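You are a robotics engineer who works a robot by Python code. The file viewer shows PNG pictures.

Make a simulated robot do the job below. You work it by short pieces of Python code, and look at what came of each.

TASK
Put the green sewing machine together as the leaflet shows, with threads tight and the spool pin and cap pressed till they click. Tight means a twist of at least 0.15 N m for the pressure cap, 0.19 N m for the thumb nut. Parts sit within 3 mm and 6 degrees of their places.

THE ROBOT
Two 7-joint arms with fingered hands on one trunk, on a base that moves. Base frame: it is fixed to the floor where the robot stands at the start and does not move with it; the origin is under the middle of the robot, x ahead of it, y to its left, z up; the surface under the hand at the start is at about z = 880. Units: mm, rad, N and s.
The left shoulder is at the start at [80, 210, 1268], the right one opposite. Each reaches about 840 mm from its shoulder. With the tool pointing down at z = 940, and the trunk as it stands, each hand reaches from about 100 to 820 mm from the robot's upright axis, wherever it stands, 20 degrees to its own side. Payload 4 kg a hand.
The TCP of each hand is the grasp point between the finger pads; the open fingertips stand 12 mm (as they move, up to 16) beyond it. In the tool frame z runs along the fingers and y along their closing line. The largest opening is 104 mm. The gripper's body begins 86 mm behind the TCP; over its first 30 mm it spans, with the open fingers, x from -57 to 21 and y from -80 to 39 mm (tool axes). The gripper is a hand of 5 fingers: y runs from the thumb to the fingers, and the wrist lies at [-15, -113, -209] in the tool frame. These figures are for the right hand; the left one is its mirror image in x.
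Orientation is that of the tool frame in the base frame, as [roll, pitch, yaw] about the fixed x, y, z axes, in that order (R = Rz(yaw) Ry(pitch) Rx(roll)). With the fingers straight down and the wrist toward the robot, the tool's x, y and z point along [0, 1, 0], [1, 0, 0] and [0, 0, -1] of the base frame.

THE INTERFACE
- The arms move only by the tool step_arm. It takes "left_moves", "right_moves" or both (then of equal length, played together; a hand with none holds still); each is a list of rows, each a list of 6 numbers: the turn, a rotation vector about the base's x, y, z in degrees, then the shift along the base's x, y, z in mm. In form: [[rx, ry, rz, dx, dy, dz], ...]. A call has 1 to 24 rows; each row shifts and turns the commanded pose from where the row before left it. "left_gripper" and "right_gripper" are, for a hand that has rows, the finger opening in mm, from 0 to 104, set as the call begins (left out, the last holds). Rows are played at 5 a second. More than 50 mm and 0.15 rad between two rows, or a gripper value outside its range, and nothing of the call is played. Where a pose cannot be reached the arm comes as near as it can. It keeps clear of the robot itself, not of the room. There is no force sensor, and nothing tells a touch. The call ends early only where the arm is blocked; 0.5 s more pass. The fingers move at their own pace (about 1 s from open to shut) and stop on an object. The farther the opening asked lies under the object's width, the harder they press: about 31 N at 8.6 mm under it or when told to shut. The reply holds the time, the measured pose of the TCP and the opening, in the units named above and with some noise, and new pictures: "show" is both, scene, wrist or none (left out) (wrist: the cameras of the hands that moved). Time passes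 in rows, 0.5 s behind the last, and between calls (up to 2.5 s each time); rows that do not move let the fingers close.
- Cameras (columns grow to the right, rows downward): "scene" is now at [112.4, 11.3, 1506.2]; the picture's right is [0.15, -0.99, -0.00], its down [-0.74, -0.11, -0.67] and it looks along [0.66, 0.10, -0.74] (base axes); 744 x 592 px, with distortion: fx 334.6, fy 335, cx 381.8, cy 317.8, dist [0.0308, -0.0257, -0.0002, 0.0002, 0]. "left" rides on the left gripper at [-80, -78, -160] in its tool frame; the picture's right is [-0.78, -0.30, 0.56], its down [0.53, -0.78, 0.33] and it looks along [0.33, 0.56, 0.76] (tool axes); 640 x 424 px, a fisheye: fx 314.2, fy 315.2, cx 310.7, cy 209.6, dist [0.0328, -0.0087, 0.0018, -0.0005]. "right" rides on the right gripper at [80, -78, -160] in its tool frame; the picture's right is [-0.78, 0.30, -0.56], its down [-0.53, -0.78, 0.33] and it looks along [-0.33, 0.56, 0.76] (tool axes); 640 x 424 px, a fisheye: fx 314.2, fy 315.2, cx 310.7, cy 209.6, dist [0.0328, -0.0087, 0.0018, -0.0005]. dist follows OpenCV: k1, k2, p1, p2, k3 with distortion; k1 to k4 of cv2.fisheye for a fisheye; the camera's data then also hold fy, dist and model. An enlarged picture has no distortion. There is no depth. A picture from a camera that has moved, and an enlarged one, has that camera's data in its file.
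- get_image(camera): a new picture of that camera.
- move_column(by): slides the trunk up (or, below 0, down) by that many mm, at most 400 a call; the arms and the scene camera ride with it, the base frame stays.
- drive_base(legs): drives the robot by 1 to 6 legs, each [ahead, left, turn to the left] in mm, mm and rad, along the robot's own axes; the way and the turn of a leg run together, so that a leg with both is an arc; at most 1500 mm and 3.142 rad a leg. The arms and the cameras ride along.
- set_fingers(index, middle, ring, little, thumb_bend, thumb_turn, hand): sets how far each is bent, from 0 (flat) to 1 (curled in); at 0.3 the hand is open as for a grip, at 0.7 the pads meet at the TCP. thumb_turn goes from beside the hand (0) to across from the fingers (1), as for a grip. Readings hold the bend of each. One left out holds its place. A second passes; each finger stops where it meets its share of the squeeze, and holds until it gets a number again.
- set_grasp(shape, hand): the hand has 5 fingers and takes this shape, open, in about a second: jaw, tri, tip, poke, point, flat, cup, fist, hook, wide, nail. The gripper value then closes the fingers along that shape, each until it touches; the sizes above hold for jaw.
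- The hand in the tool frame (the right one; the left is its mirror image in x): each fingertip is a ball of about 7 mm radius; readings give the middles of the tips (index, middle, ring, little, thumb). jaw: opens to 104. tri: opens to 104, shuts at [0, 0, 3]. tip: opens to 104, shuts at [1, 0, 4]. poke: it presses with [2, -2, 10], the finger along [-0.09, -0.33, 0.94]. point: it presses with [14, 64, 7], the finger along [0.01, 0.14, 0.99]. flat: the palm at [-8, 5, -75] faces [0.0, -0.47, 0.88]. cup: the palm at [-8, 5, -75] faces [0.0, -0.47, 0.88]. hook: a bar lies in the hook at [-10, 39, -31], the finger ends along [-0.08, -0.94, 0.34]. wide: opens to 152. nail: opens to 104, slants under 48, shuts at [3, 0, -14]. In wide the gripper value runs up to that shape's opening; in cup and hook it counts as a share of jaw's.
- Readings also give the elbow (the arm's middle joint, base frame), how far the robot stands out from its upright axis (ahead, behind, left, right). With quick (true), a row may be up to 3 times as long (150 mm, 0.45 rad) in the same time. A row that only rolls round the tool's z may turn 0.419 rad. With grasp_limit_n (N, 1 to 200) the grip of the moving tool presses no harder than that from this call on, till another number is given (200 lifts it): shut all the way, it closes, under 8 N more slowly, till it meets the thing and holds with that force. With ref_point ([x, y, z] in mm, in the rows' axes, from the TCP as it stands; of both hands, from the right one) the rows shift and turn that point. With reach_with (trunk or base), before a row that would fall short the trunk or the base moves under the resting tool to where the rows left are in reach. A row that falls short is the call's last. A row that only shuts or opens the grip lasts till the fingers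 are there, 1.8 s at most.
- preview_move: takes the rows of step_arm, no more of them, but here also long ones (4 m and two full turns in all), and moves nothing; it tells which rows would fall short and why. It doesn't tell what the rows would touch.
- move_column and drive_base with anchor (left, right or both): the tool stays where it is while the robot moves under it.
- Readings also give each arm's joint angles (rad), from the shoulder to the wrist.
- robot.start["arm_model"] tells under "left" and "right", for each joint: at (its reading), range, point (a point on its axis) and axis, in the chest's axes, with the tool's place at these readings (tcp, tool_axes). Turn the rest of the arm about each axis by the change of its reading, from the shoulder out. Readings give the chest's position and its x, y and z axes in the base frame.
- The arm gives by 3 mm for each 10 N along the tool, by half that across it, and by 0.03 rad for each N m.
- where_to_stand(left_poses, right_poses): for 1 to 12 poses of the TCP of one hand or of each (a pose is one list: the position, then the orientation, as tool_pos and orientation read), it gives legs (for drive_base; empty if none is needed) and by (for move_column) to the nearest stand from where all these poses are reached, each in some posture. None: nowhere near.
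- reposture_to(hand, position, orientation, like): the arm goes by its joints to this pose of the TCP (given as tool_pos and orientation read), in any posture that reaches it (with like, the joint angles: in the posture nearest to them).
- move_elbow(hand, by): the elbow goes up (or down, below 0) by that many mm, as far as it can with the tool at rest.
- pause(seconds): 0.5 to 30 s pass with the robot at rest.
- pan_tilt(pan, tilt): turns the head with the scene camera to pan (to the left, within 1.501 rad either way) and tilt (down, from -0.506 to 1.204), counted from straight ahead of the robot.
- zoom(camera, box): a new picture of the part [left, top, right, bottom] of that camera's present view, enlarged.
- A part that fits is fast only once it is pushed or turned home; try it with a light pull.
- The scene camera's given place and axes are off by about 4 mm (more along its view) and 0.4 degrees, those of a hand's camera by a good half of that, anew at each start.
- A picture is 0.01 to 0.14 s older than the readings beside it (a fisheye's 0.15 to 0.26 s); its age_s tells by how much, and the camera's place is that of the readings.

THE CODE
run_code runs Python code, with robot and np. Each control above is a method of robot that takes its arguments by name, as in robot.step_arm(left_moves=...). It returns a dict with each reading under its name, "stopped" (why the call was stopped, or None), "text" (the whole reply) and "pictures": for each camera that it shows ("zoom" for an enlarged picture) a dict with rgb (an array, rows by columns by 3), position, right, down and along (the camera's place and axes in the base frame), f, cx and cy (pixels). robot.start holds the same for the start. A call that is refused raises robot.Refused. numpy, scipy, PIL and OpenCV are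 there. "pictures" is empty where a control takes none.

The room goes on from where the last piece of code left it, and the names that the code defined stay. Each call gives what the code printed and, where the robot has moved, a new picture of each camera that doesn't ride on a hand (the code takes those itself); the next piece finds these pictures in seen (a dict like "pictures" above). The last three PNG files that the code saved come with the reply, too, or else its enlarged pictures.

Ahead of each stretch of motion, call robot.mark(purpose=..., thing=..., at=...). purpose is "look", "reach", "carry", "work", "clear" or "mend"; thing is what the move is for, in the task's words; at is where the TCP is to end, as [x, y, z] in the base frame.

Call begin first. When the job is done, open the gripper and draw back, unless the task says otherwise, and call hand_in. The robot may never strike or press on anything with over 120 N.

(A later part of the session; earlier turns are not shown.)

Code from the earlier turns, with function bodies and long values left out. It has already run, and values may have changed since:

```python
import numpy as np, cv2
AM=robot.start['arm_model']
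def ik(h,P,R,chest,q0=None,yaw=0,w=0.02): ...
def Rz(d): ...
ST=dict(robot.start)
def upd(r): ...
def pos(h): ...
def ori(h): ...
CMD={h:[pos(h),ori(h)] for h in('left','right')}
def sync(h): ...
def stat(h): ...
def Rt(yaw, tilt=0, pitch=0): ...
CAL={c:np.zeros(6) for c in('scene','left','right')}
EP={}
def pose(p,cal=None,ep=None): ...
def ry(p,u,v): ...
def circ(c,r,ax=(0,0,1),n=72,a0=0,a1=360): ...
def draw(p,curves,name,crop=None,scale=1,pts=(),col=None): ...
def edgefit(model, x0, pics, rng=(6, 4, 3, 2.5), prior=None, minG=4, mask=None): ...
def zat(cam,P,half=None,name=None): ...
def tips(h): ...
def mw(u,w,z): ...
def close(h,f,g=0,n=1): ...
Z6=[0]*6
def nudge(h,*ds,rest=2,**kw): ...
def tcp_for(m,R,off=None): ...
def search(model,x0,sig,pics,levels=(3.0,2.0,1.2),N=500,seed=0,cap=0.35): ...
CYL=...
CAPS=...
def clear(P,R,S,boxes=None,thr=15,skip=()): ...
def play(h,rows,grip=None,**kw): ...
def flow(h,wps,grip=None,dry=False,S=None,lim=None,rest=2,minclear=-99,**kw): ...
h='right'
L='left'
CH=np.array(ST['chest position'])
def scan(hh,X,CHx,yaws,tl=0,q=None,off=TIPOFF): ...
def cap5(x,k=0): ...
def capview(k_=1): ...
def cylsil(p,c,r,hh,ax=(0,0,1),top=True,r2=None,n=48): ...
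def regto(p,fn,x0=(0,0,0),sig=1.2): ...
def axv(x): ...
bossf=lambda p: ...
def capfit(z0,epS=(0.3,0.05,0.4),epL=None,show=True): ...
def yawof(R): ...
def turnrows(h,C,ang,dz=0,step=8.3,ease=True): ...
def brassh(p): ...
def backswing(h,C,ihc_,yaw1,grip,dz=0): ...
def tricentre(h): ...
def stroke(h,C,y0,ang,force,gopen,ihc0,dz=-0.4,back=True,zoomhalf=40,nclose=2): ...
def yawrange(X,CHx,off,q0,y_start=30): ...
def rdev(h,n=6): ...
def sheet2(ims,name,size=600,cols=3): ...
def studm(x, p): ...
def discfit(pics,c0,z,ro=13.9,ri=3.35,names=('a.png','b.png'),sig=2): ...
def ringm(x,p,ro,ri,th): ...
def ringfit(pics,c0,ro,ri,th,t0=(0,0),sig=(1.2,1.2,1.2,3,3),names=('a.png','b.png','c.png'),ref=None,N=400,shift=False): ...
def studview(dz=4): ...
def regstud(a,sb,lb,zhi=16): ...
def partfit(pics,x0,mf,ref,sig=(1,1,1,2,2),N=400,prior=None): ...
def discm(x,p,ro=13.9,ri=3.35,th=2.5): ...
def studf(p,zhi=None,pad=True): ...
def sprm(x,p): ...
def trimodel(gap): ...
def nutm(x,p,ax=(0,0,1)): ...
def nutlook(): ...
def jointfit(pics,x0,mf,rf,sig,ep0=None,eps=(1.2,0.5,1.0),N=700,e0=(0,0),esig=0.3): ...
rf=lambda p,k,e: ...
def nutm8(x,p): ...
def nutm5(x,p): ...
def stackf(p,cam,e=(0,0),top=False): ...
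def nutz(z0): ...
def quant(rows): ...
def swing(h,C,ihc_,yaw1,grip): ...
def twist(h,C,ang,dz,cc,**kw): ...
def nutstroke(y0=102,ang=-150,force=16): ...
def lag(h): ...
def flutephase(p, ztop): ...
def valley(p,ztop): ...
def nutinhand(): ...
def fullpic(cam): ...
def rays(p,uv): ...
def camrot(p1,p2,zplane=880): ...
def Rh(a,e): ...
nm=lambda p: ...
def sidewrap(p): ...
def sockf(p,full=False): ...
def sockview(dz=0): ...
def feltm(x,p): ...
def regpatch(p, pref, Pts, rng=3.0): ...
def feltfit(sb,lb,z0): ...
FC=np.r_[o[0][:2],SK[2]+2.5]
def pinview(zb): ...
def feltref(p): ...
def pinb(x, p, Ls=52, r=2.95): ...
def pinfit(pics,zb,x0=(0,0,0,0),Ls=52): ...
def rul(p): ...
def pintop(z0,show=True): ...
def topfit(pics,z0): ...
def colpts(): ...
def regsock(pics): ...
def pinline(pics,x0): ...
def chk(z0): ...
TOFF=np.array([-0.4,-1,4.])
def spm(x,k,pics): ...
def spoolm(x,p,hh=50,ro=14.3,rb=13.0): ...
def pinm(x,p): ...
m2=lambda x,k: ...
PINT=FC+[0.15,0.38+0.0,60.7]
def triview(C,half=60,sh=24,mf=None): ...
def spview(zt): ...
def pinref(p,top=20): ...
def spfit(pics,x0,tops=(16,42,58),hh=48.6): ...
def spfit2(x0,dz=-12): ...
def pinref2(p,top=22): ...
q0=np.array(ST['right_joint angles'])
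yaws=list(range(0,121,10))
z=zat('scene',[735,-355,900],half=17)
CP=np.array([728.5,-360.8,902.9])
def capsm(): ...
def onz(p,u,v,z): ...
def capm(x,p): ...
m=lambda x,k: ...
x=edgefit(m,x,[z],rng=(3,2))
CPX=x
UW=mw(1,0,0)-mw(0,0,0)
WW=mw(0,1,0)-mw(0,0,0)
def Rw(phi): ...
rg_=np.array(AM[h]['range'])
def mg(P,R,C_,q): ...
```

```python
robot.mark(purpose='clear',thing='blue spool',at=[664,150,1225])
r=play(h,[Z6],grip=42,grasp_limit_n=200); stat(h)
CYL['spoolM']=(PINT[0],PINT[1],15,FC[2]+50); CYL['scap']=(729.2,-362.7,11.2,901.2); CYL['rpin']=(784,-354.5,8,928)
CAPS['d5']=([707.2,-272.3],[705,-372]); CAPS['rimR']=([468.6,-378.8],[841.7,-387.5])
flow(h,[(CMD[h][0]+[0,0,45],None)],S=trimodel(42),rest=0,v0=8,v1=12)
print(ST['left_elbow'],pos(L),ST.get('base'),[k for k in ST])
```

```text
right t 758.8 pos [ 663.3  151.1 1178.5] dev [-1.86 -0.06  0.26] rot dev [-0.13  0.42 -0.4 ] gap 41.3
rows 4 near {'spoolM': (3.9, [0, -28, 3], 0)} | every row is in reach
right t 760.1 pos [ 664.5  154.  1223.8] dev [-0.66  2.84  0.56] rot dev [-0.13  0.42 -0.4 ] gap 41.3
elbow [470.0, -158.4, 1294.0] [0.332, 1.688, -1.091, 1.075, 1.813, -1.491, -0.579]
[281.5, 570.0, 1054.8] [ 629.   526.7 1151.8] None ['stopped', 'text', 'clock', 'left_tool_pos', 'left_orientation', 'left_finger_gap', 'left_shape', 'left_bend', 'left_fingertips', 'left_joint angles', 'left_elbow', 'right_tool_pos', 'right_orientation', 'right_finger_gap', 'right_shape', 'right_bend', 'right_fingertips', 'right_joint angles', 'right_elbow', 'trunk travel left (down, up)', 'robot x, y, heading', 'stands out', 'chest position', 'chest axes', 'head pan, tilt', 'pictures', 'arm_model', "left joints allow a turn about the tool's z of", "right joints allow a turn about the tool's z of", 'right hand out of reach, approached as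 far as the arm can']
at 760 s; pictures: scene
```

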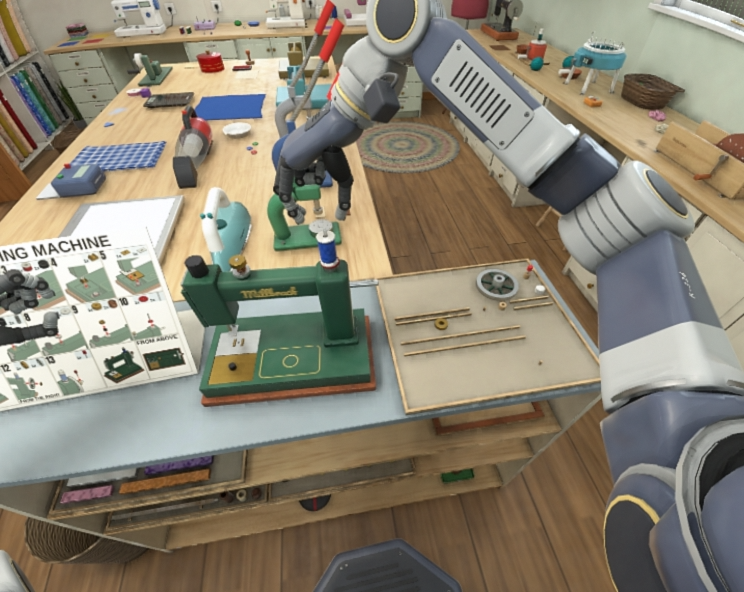

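```python
SHV=[zat('scene',mw(3,-262,1076),half=26),zat('right',mw(3,-262,1076),half=60)]
WHV=[zat('scene',[769,-264,903],half=30)]; RPV=[zat('scene',[784,-354,912],half=14)]; CPV=[z]; COV=[zat('scene',[674,-84,895],half=14)]
REFV=[zat('scene',FC+[0,0,20],half=36),zat('left',FC+[0,0,20],half=36)]
sheet2([draw(p_,[],None) for p_ in SHV],'a.png',size=750)
print(ST['robot x, y, heading'],ST['chest position'])
robot.mark(purpose='reach',thing='white spool cap',at=[729,-362,930])
r=upd(robot.drive_base(legs=[[0,-120,0]],anchor='left')); print(r['text'][:600]); print(ST['robot x, y, heading'],ST['chest position'],pos(L),pos(h))
```

```text
[110.1, 168.6, -0.002] [116.0, 168.6, 1265.2]
clock: 763.1
left_tool_pos: [628.8, 536.1, 1150.3]
left_orientation: [1.989, 0.021, 0.536]
left_finger_gap: 23.3
left_shape: nail
left_bend: [0.72, 0.93, 0.95, 0.96, 0.5, 1.0]
left_fingertips: [[-1.5, 19.1, -13.9], [8.7, -4.3, -48.3], [25.2, -7.3, -54.5], [36.4, -8.7, -62.5], [-1.1, -19.3, -15.1]]
left_joint angles: [1.007, 1.293, -0.454, 0.124, 2.187, -2.005, -1.634]
left_elbow: [335.9, 507.7, 1165.7]
right_tool_pos: [663.7, 41.0, 1222.2]
right_orientation: [3.126, 0.013, 2.962]
right_finger_gap: 41.3
right_shape: tri
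right_bend: [0.54, 0.53, 0.95, 0.96, 0.54, 1.0]
right_fingertips: [[8.9, 28
[110.6, 50.4, -0.004] [115.2, 55.0, 1266.5] [ 628.8  536.1 1150.3] [ 663.7   41.  1222.2]
at 763 s; pictures: scene, a.png
```

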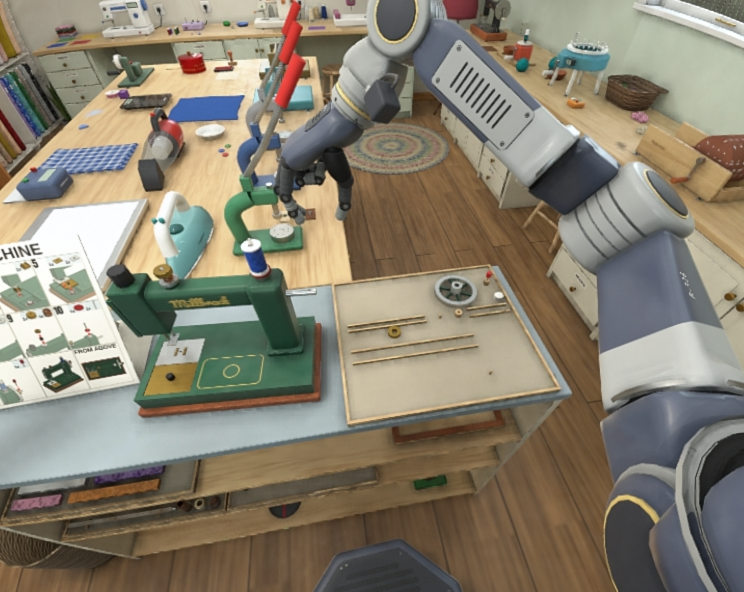

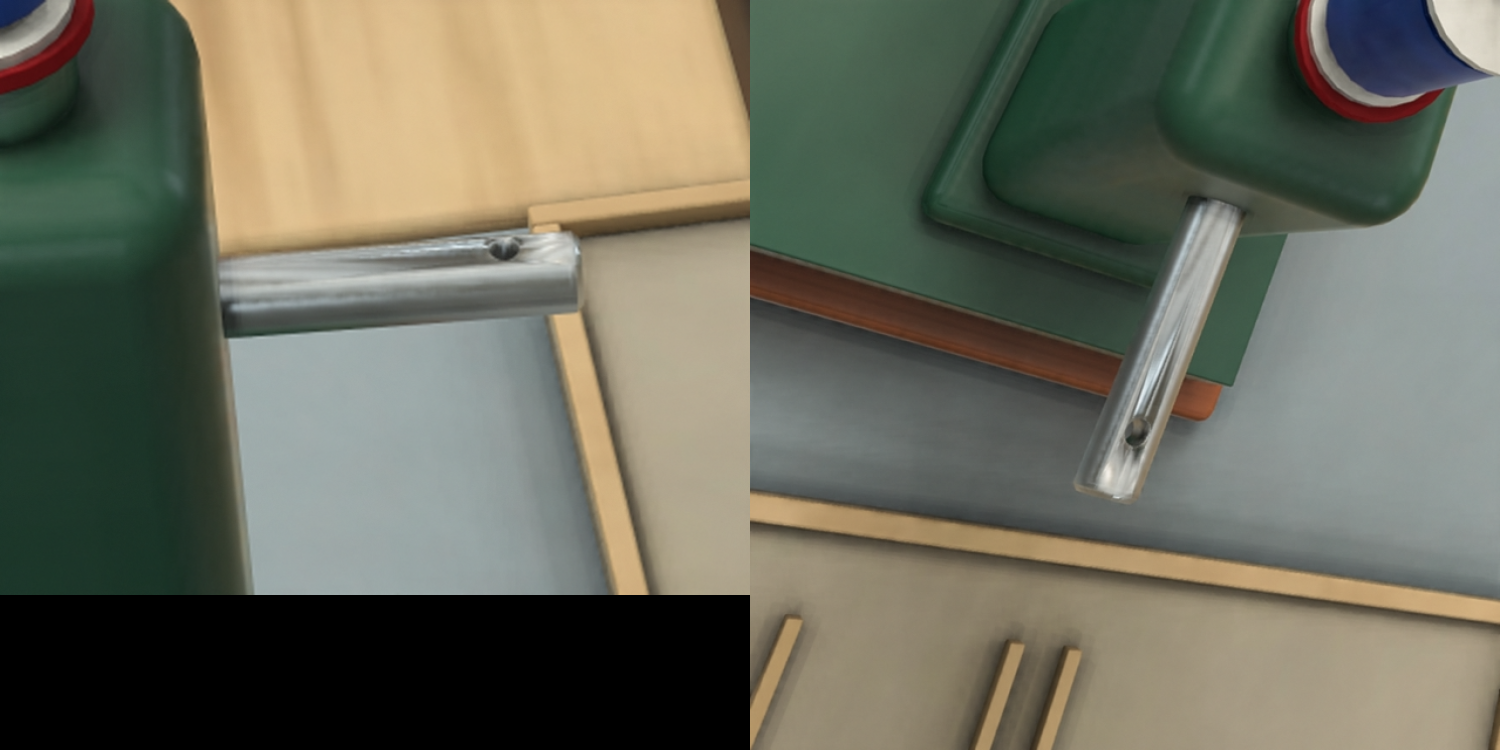

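```python
d_=Rz(np.degrees(-0.002)); CMD[h]=[np.array([110.6,50.4,0])+d_@(CMD[h][0]-[110.1,168.6,0]),d_@CMD[h][1]]; sync(L); CH=np.array([115.5,50.4,1267.])
s1=zat('scene',FC+[0,0,20],half=36); l1=zat('left',FC+[0,0,20],half=36); z2=zat('scene',[735,-355,900],half=17); sh2=zat('scene',mw(3,-262,1076),half=26)
print(s1['position'],REFV[0]['position'])
def topref(p): 
    o=cylsil(p,FC+[0.15,0.38,60],2.95,9); return feltref(p)[-4:]+[o[0],o[2],o[3]]
def shaftm(x,p):
    # x: end centre, yaw, pitch, radius
    ax=np.array([np.sin(np.radians(x[3])),np.cos(np.radians(x[3])),np.tan(np.radians(x[4]))]); ax/=np.linalg.norm(ax); c=np.array(x[:3])
    s=cylsil(p,c+ax*0.7,x[5],50,-ax); return [np.linspace(q[0],q[-1],50) for q in s[2:]]+[s[0]]
SH0=np.r_[mw(3,-292,1076),5.67,0,6]
sheet2([draw(s1,topref(s1),None),draw(l1,topref(l1),None),draw(z2,capm(CPX,z2)+capsm(),None),draw(sh2,shaftm(SH0,sh2),None)],'a.png',size=700,cols=2)
```

```text
[ 222.5   40.  1502.7] [ 222.5  152.3 1502.7]
at 763 s; pictures: a.png
```

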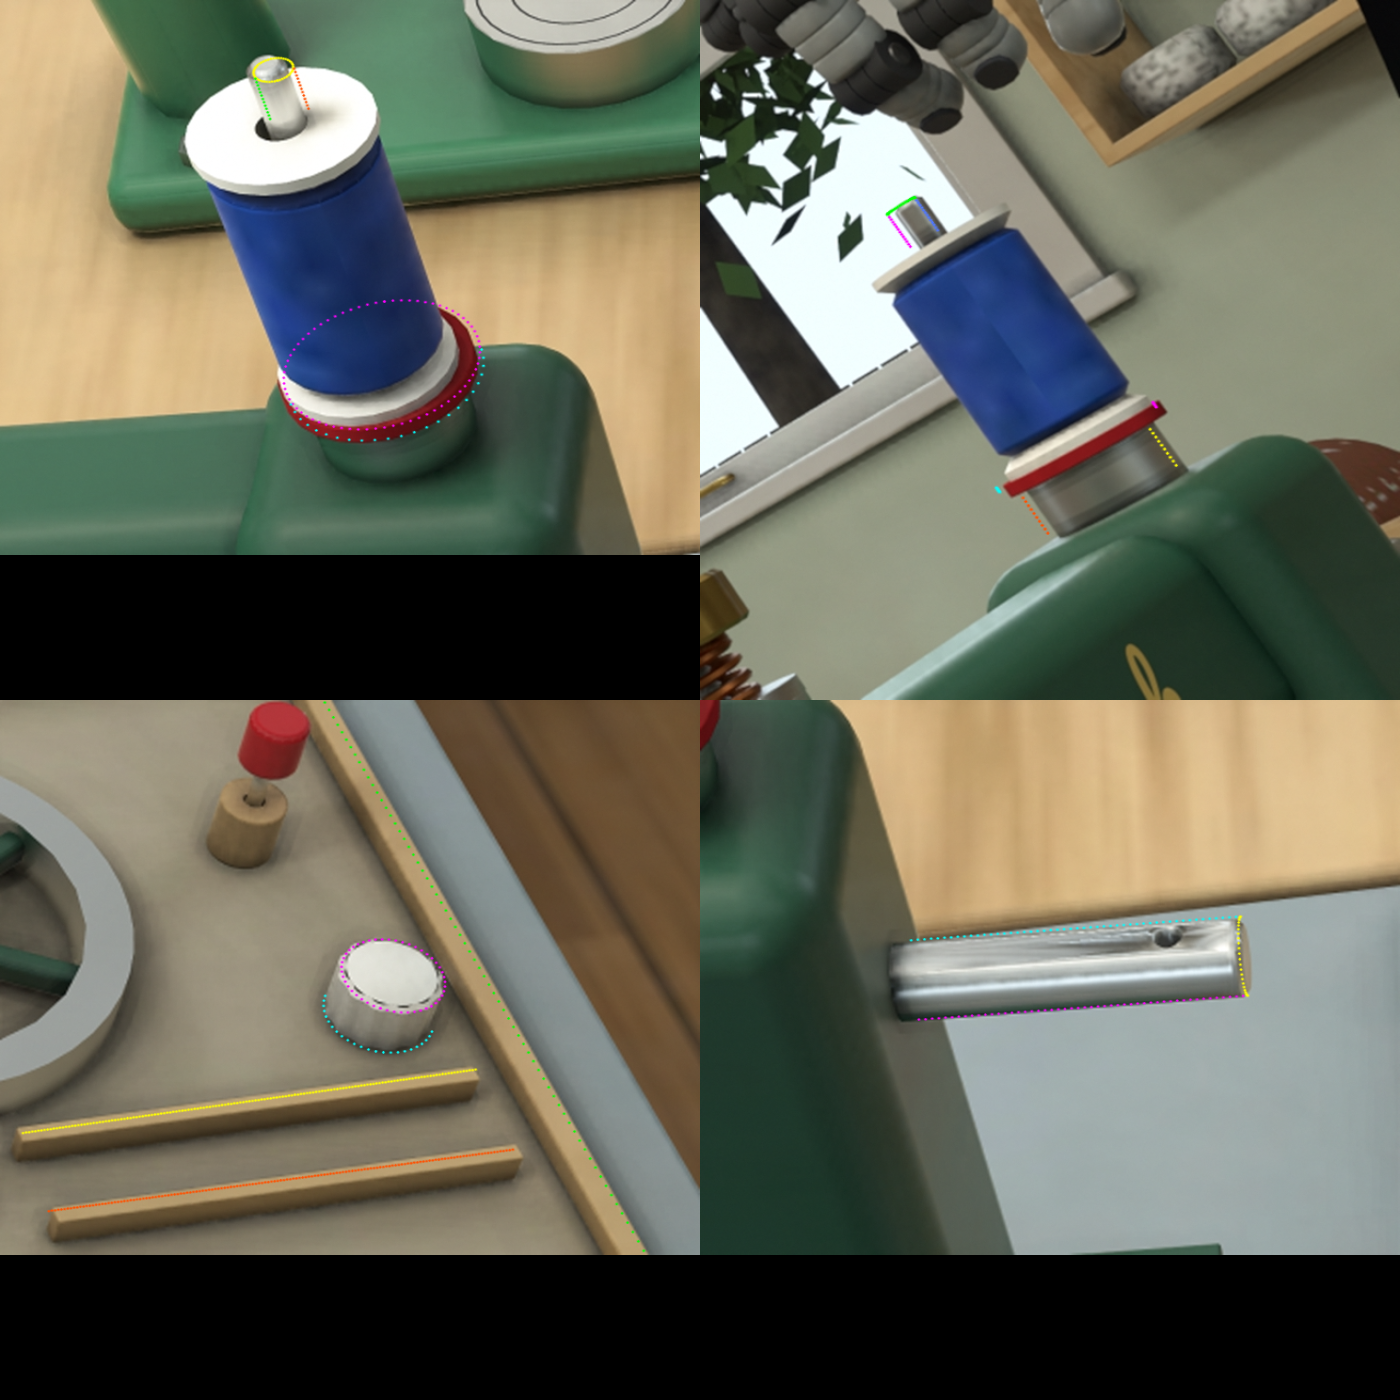

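```python
R40=Rt(40,0); CP=np.array([729.1,-362.2,901.1]); CYL.pop('scap')
Pt=tcp_for(CP+[0,0,14],R40,TOFF)
print(clear(tcp_for(CP-[0,0,2.3],R40,TOFF),R40,trimodel(27)))
flow(h,[((690,-200,1110),Rt(52,0)),(Pt+[0,0,50],R40),(Pt,R40)],grip=27,S=trimodel(27),lim=200,rest=3)
a,sb=triview(CP,half=50,sh=18,mf=lambda p:cylsil(p,CP,11,11.5)[:2]+capsm()); print(ST['right_fingertips'],ST['chest position'])
```

```text
{'rpin': (6.5, [-9, 33, -29]), 'd5': (0.1, [0, -21, 3]), 'rimR': (0.4, [0, -21, 3])}
rows 15 near {} | every row is in reach
right t 767.3 pos [ 728.7 -354.4  916.2] dev [-0.91  6.85 -2.9 ] rot dev [ 0.32  0.15 -0.28] gap 23.6
elbow [355.6, -375.9, 1145.5] [0.866, 1.178, -1.194, 0.654, 1.618, -1.136, -1.114]
[[9.5, 19.9, 3.8], [-9.2, 21.2, 4.0], [-25.2, -6.8, -55.6], [-36.5, -8.9, -61.4], [-1.5, -22.3, 3.1]] [115.4, 54.0, 1266.0]
at 767 s; pictures: scene, a.png
```

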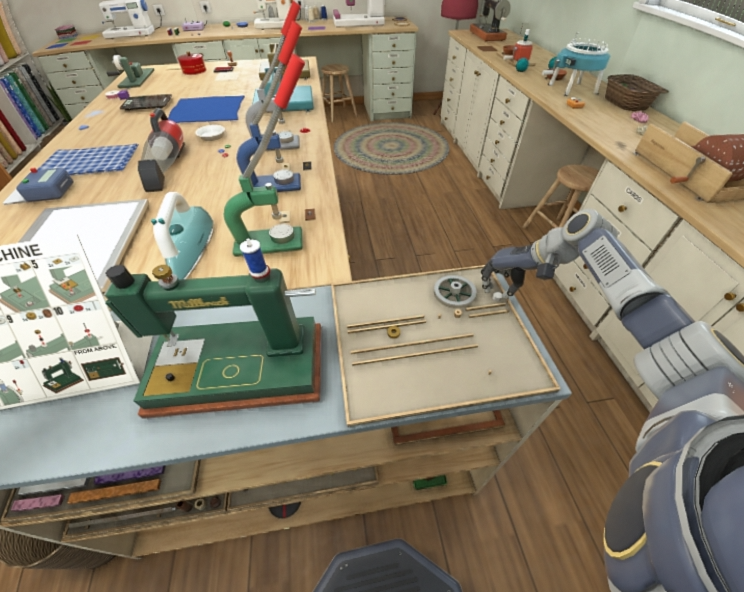

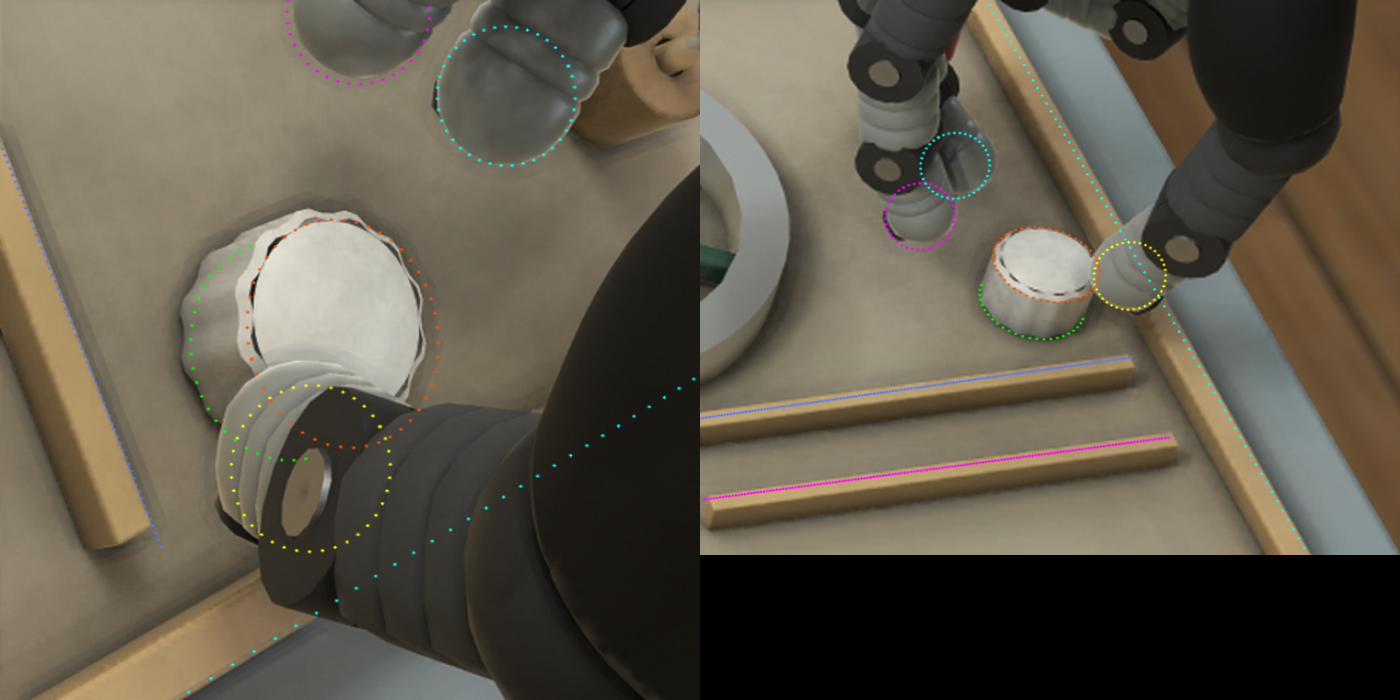

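```python
def tipref(p,idx=(0,),arc=(20,160)):
    o=[]
    for i in idx:
        c=tips(h)[i]; t,Rc=pose(p); v=c-t; v/=np.linalg.norm(v); d=ori(h)[:,2]; d=d-v*(d@v); d/=np.linalg.norm(d); e=np.cross(v,d); A=np.radians(np.linspace(-75,75,24))
        o.append(c+6.7*(np.outer(np.cos(A),d)+np.outer(np.sin(A),e)))
    return o
regto(sb,lambda p:tipref(p,(0,)),sig=1.0)
def capm2(x,p,r=10.9,hh=11.5):
    s=cylsil(p,x[:3],r,hh,axv(x[3:5]) if len(x)>3 else (0,0,1)); return [s[0],s[1]]
m=lambda x,k:capm2(x,(a,sb)[k]); x=search(m,CP,[1,1,1],[a,sb],N=300); x=edgefit(m,x,[a,sb],rng=(3,2))
sheet2([draw(p_,m(x,k)+tipref(p_,(0,1)),None) for k,p_ in enumerate((a,sb))],'a.png',size=700); print(x,ori(h).T@(x-pos(h)),x-pos(h))
```

```text
search [0.34 1.22] 19.7
fit [0.49 1.07] med res 0.34 n 22
search [ 728.29 -361.77  899.98] 81.8
fit [ 727.85 -361.5   900.86] med res 0.9 n 95
[ 727.85 -361.5   900.86] [-5.01 -5.21 15.3 ] [ -0.85  -7.1  -15.34]
at 767 s; pictures: a.png
```

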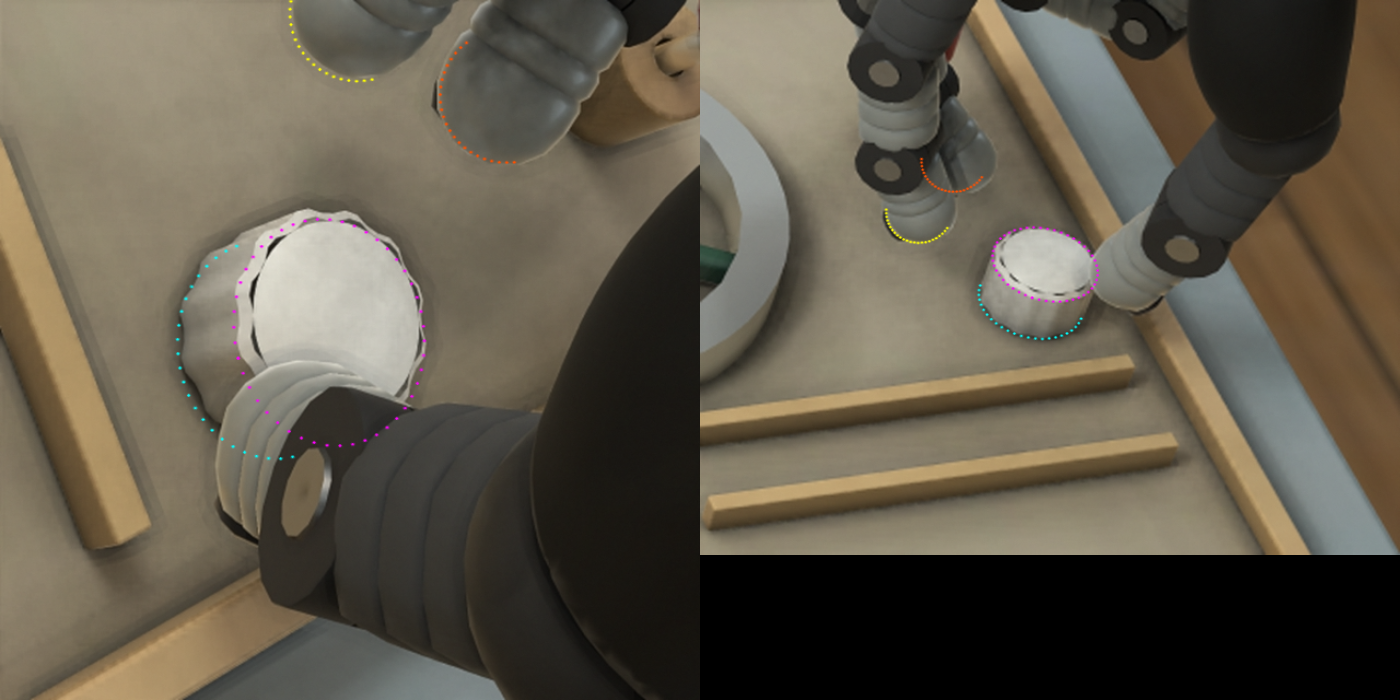

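```python
d=ori(h)@np.array([-5.0,-3.3,14.2]); print(d)
nudge(h,d*[0.8,0.8,0.25],d*[0.2,0.2,0.35],d*[0,0,0.25],d*[0,0,0.15],rest=3)
a=zat('right',CP,half=50); sb=zat('scene',CP,half=18)
regto(sb,lambda p:tipref(p,(0,)),sig=1.0)
x=search(m,pos(h)+ori(h)@[0,-1.5,1],[1,1,1],[a,sb],N=300); x=edgefit(m,x,[a,sb],rng=(3,2))
sheet2([draw(p_,m(x,k)+tipref(p_,(0,1)),None) for k,p_ in enumerate((a,sb))],'a.png',size=700); print(x,ori(h).T@(x-pos(h)),ST['right_fingertips'])
```

```text
[  0.62  -5.87 -14.23]
right t 768.8 pos [ 728.7 -358.4  905.1] dev [-1.53  8.73  0.23] rot dev [ 0.32  0.15 -0.28] gap 23.6
search [-0.4   0.41] 22.3
fit [-0.04  0.52] med res 0.47 n 21
search [ 727.47 -360.9   902.73] 101.9
fit [ 727.52 -360.98  902.45] med res 0.8 n 119
[ 727.52 -360.98  902.45] [-1.24 -2.56  2.64] [[9.5, 19.9, 3.8], [-9.2, 21.2, 4.0], [-25.2, -6.8, -55.6], [-36.5, -8.9, -61.4], [-0.3, -22.3, 3.3]]
at 769 s; pictures: scene, a.png
```

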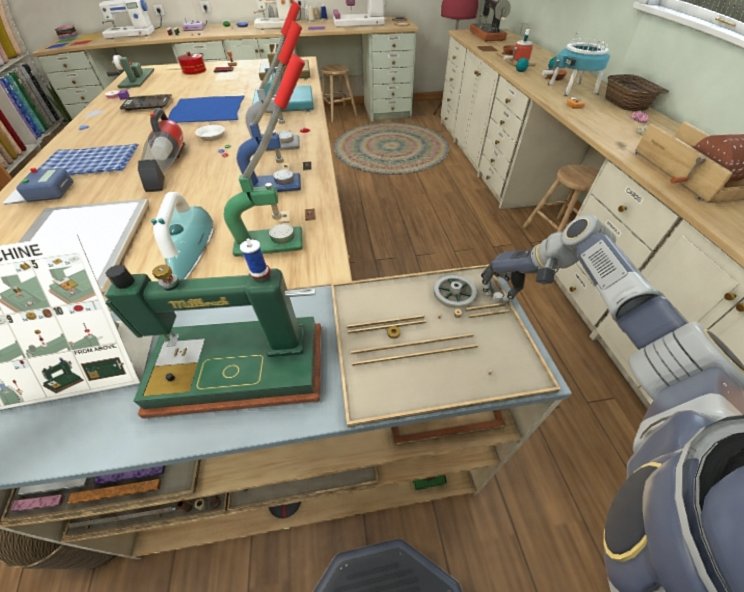

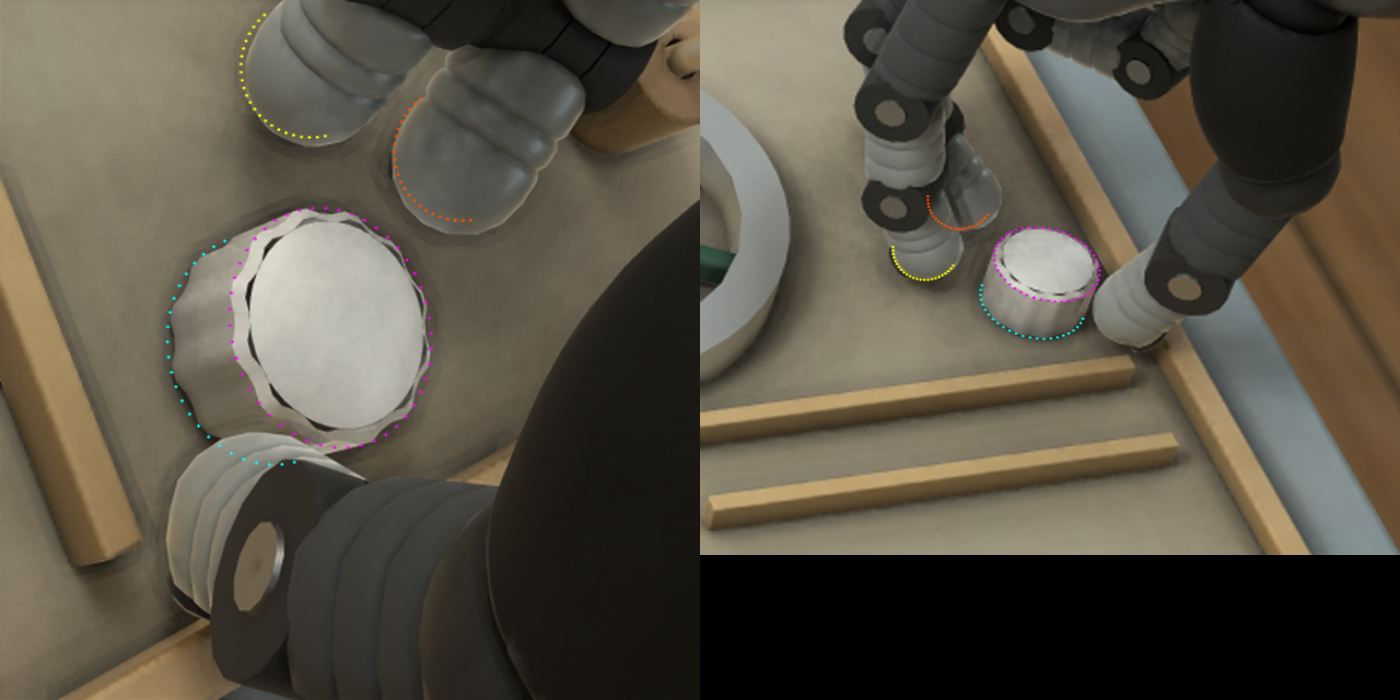

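```python
d=ori(h)@np.array([-0.9,-0.5,2.3]); print(d)
nudge(h,d,rest=3)
a=zat('right',CP,half=50); sb=zat('scene',CP,half=18)
regto(sb,lambda p:tipref(p,(0,)),sig=1.0)
x=search(m,pos(h)+ori(h)@[0,-1.5,1],[1,1,1],[a,sb],N=300); x=edgefit(m,x,[a,sb],rng=(3,2))
sheet2([draw(p_,m(x,k)+tipref(p_,(0,1)),None) for k,p_ in enumerate((a,sb))],'a.png',size=700); print(x,ori(h).T@(x-pos(h)),ST['right_fingertips'])
```

```text
[ 0.18 -1.   -2.31]
right t 770.1 pos [ 728.6 -358.7  902.8] dev [-1.81  9.42  0.24] rot dev [ 0.32  0.15 -0.28] gap 26.5
search [-0.36  0.98] 22.4
fit [-0.01  1.1 ] med res 0.44 n 23
search [ 729.21 -362.15  900.02] 110.6
fit [ 729.29 -362.13  899.77] med res 0.65 n 118
[ 729.29 -362.13  899.77] [-3.1  -1.66  3.01] [[9.5, 19.9, 3.8], [-9.2, 21.2, 4.0], [-25.2, -6.8, -55.6], [-36.5, -8.9, -61.4], [0.3, -20.4, 3.3]]
at 770 s; pictures: scene, a.png
```

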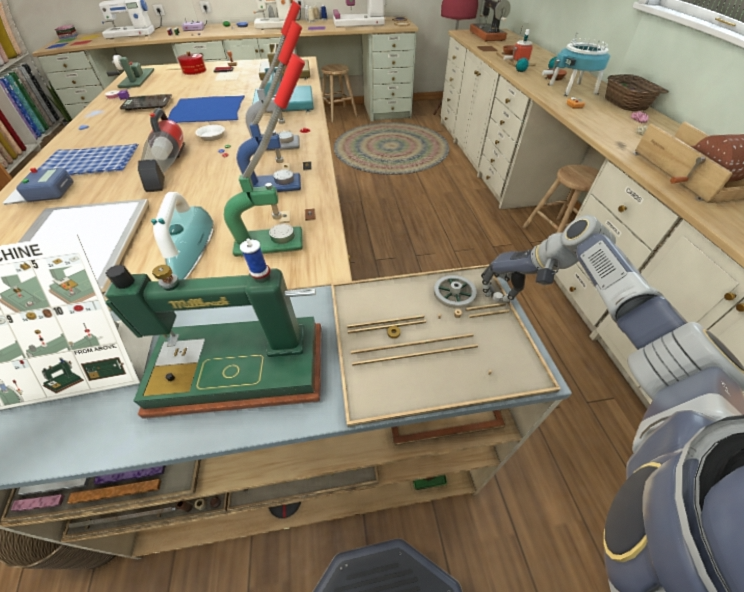

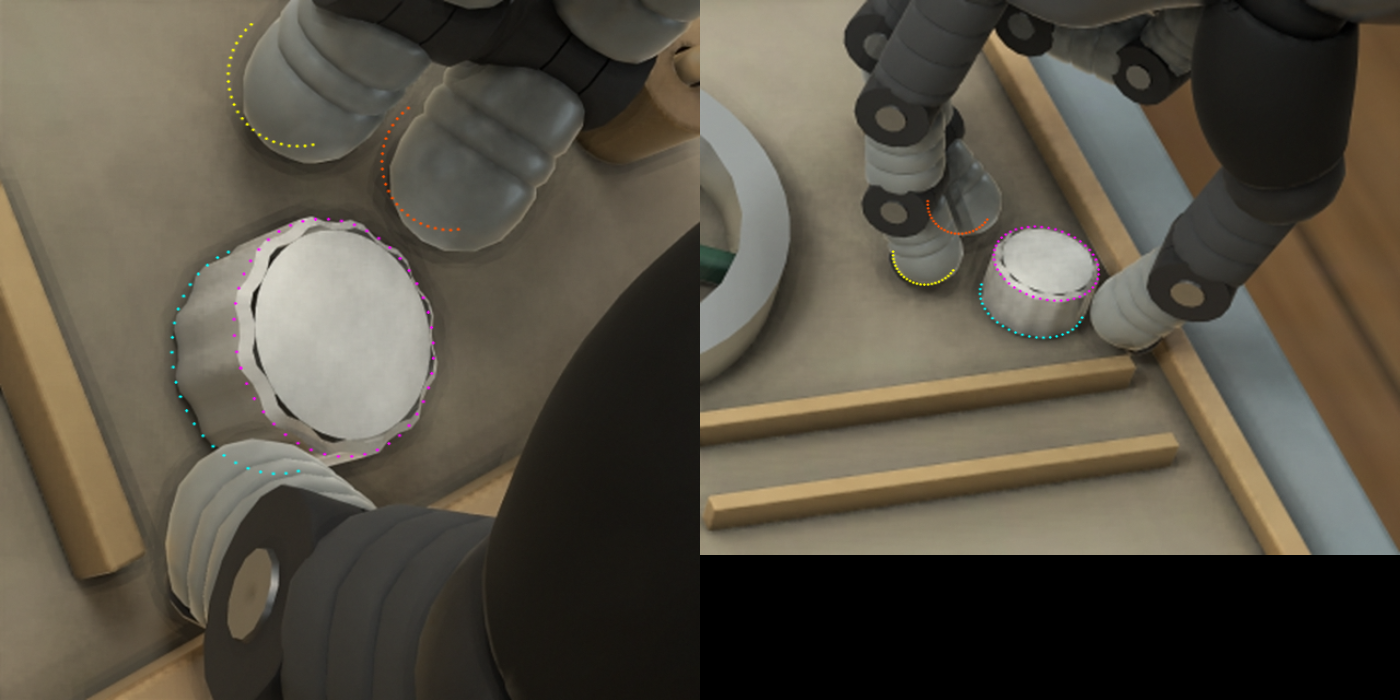

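```python
def rigid(p,hh='right'):
    # put the hand camera at its fixed place in the tool frame of the last reading
    EP[p['ep']]=np.zeros(6); P_,R_=p['tool'][hh]; p['t0']=P_+R_@np.array([80 if hh=='right' else -80,-78,-160.]); return p
print(ori(h).T@(a['position']-pos(h)),CAL['right'])
rigid(a)
regto(a,lambda p:tipref(p,(0,1)),sig=0.8)
x=search(m,pos(h)+ori(h)@[0,-1.5,1],[1,1,1],[a,sb],N=300); x=edgefit(m,x,[a,sb],rng=(3,2))
sheet2([draw(p_,m(x,k)+tipref(p_,(0,1)),None) for k,p_ in enumerate((a,sb))],'a.png',size=700); print(x,ori(h).T@(x-pos(h)),ST['right_fingertips'])
```

```text
[  80.29  -78.66 -159.05] [-0.9   0.73  1.4  -0.69 -3.02  1.43]
search [-1.96  0.97] 30.6
fit [-1.93  0.96] med res 0.59 n 33
search [ 726.79 -359.94  903.17] 96.1
fit [ 726.91 -359.98  903.04] med res 0.75 n 94
[ 726.91 -359.98  903.04] [ 0.1  -2.12 -0.24] [[9.5, 19.9, 3.8], [-9.2, 21.2, 4.0], [-25.2, -6.8, -55.6], [-36.5, -8.9, -61.4], [0.3, -20.4, 3.3]]
at 770 s; pictures: a.png
```

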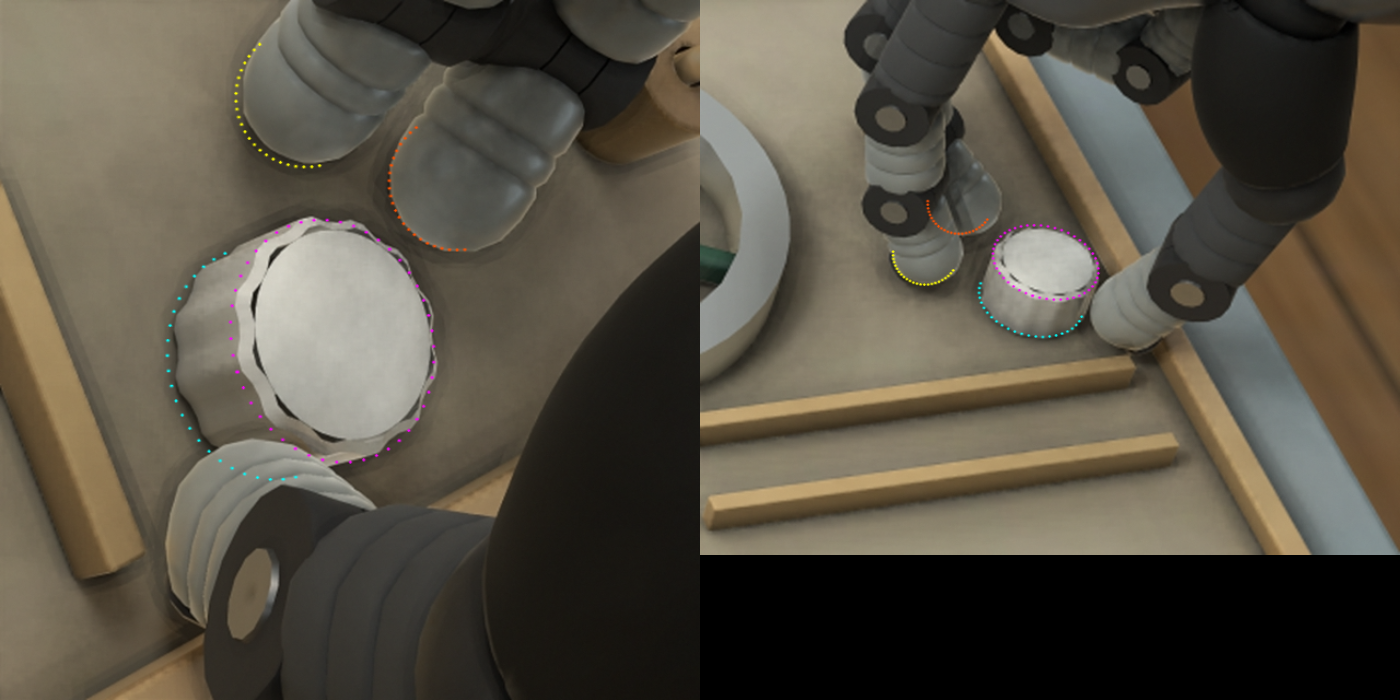

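```python
d=ori(h)@np.array([-0.5,0.6,1.1]); nudge(h,d,rest=1)
close(h,7,n=3); print(tricentre(h),ST['right_fingertips'])
a=zat('right',CP,half=50); sb=zat('scene',CP,half=18)
sheet2([draw(p_,[],None) for k,p_ in enumerate((a,sb))],'a.png',size=700)
```

```text
right t 770.8 pos [ 728.8 -358.9  902.4] dev [-2.39  9.22  0.94] rot dev [ 0.32  0.15 -0.28] gap 25.9
right t 772.5 pos [ 728.8 -359.4  902.5] dev [-2.39  8.72  1.04] rot dev [ 0.32  0.15 -0.28] gap 14.7
tips [9.0, 14.0, 4.2] [0.0, -15.3, 2.4] mid [ 725.42 -356.34  899.23]
(array([0.05, 0.72]), np.float64(16.017602813229168)) [[9.0, 14.0, 4.2], [-8.6, 14.2, 4.1], [-25.2, -6.6, -62.8], [-35.9, -7.3, -68.9], [0.0, -15.3, 2.4]]
at 773 s; pictures: scene, a.png
```

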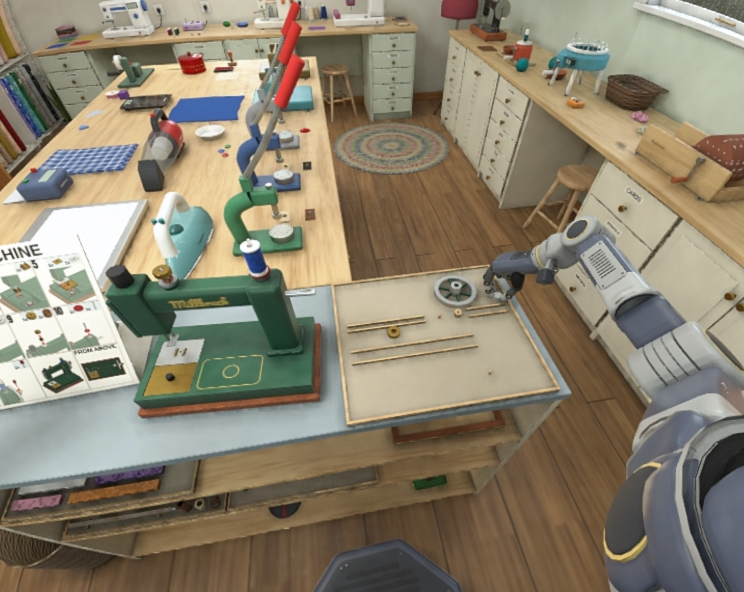

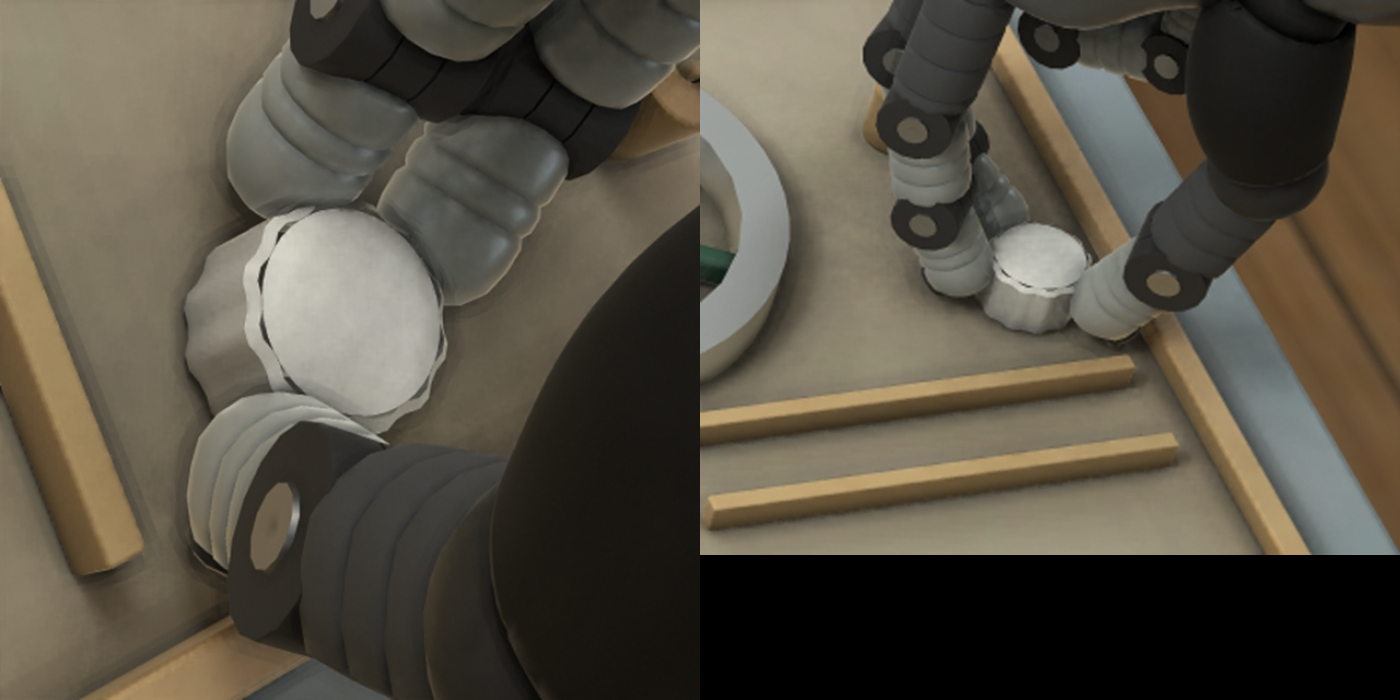

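```python
robot.mark(purpose='carry',thing='white spool cap',at=[664,150,1195])
nudge(h,(0,0,4),(0,0,8),(0,0,12),(0,0,10),rest=3); print(tricentre(h))
c0=pos(h)+ori(h)@[0,0,1.5]
a=zat('right',c0,half=50); sb=zat('scene',c0,half=18)
def capm3(x,p,r=10.6,hh=10.3):
    ax=axv(x[3:5]); c=np.array(x[:3]); s=cylsil(p,c-ax*1.0,r,hh,ax); o=[s[1],s[2],s[3]]
    return o+([circ(c,9.2,ax,n=48)] if (pose(p)[0]-c)@ax>40 else [s[0]])
m3=lambda x,k:capm3(x,(a,sb)[k]); x=search(m3,[*c0,0,0],[1.5,1.5,1.5,3,3],[a,sb],N=400); x=edgefit(m3,x,[a,sb],rng=(3,2))
sheet2([draw(p_,m3(x,k),None) for k,p_ in enumerate((a,sb))],'a.png',size=700); print(ori(h).T@(x[:3]-pos(h)))
```

```text
right t 774.1 pos [ 728.4 -360.9  935.5] dev [-2.79  7.22  0.04] rot dev [ 0.32  0.15 -0.28] gap 15.1
(array([-0.17,  0.21]), np.float64(15.512862150213046))
search [ 728.59 -360.52  937.95    2.32    0.54] 112.7
fit [ 728.31 -360.47  938.42    0.14    1.24] med res 0.42 n 136
[ 0.41  0.21 -2.91]
at 774 s; pictures: scene, a.png
```

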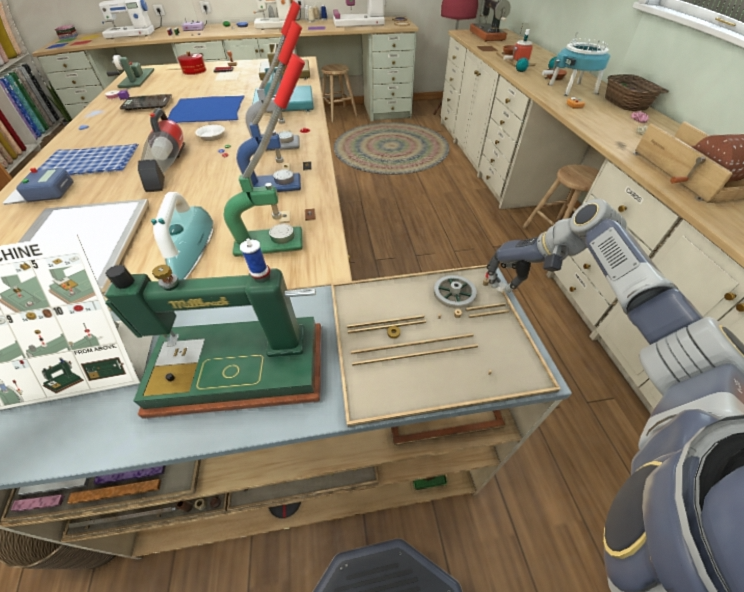

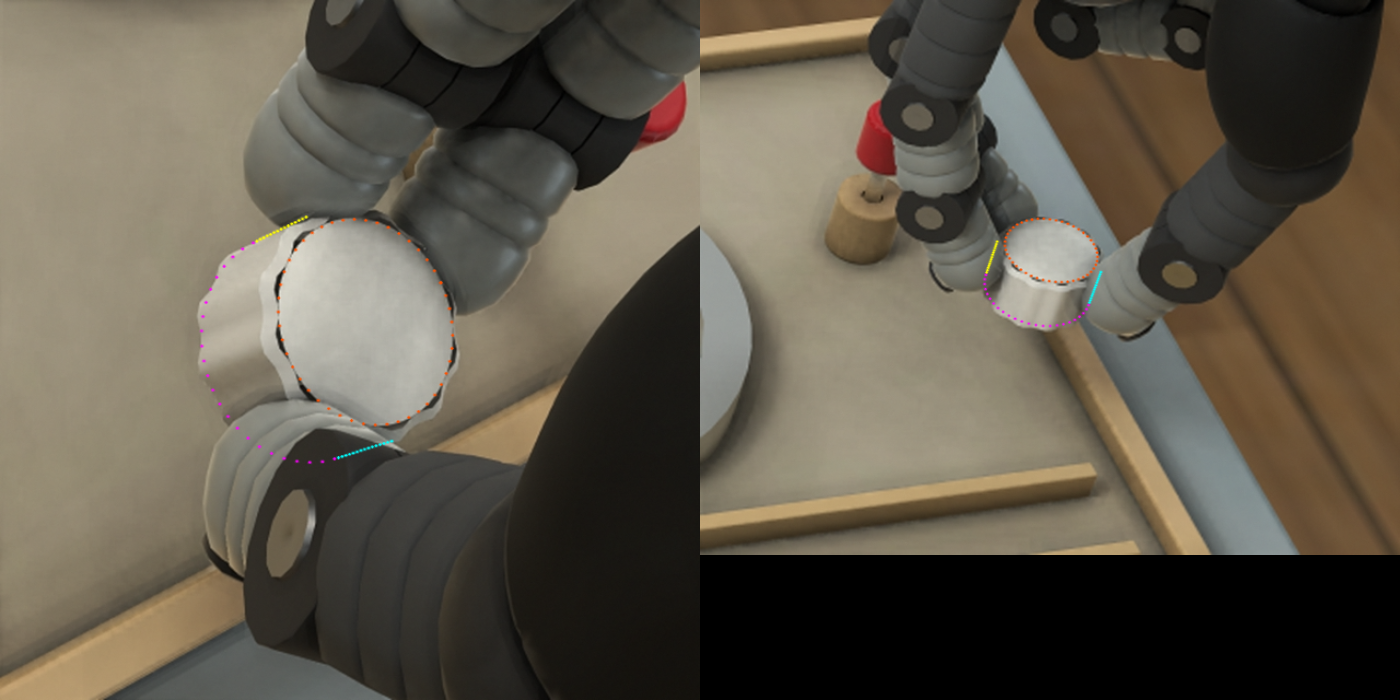

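```python
CMD[h][0]=CMD[h][0]+[-1.8,7.0,0]
IHC2=np.array([0.2,0.2,-1.5]); R75=Rt(75,0)
Pt=PINT+[0,0,6+11.5]-R75@IHC2
flow(h,[(CMD[h][0]+[-8,8,50],None),((680,-60,1200),Rt(66,0)),(Pt+[0,-60,12],R75),(Pt,R75)],S=trimodel(16),rest=3)
def spoolref(p):
    c=np.array([*SPM[:2],SPM[2]]); return spoolm(c,p,50,14.3,13.2)[1:6]
SPM=np.array([663.3,149.9,FC[2]+50])
def capview(dz=6): return zat('right',PINT+[0,0,dz-6],half=55),zat('scene',PINT+[0,0,dz-10],half=24),zat('left',PINT+[0,0,dz-10],half=20)
pics=capview(); c0=pos(h)+ori(h)@IHC2
sheet2([draw(p_,capm3([*c0,0,0],p_)+spoolref(p_),None) for p_ in pics],'a.png',size=640)
```

```text
rows 18 near {} | every row is in reach
right t 779.1 pos [ 663.8  153.2 1210.6] dev [0.12 4.12 0.19] rot dev [-0.22  0.42 -0.1 ] gap 13.9
elbow [491.1, -191.8, 1306.1] [0.047, 1.721, -1.192, 0.93, 1.719, -1.37, -0.389]
at 779 s; pictures: scene, a.png
```

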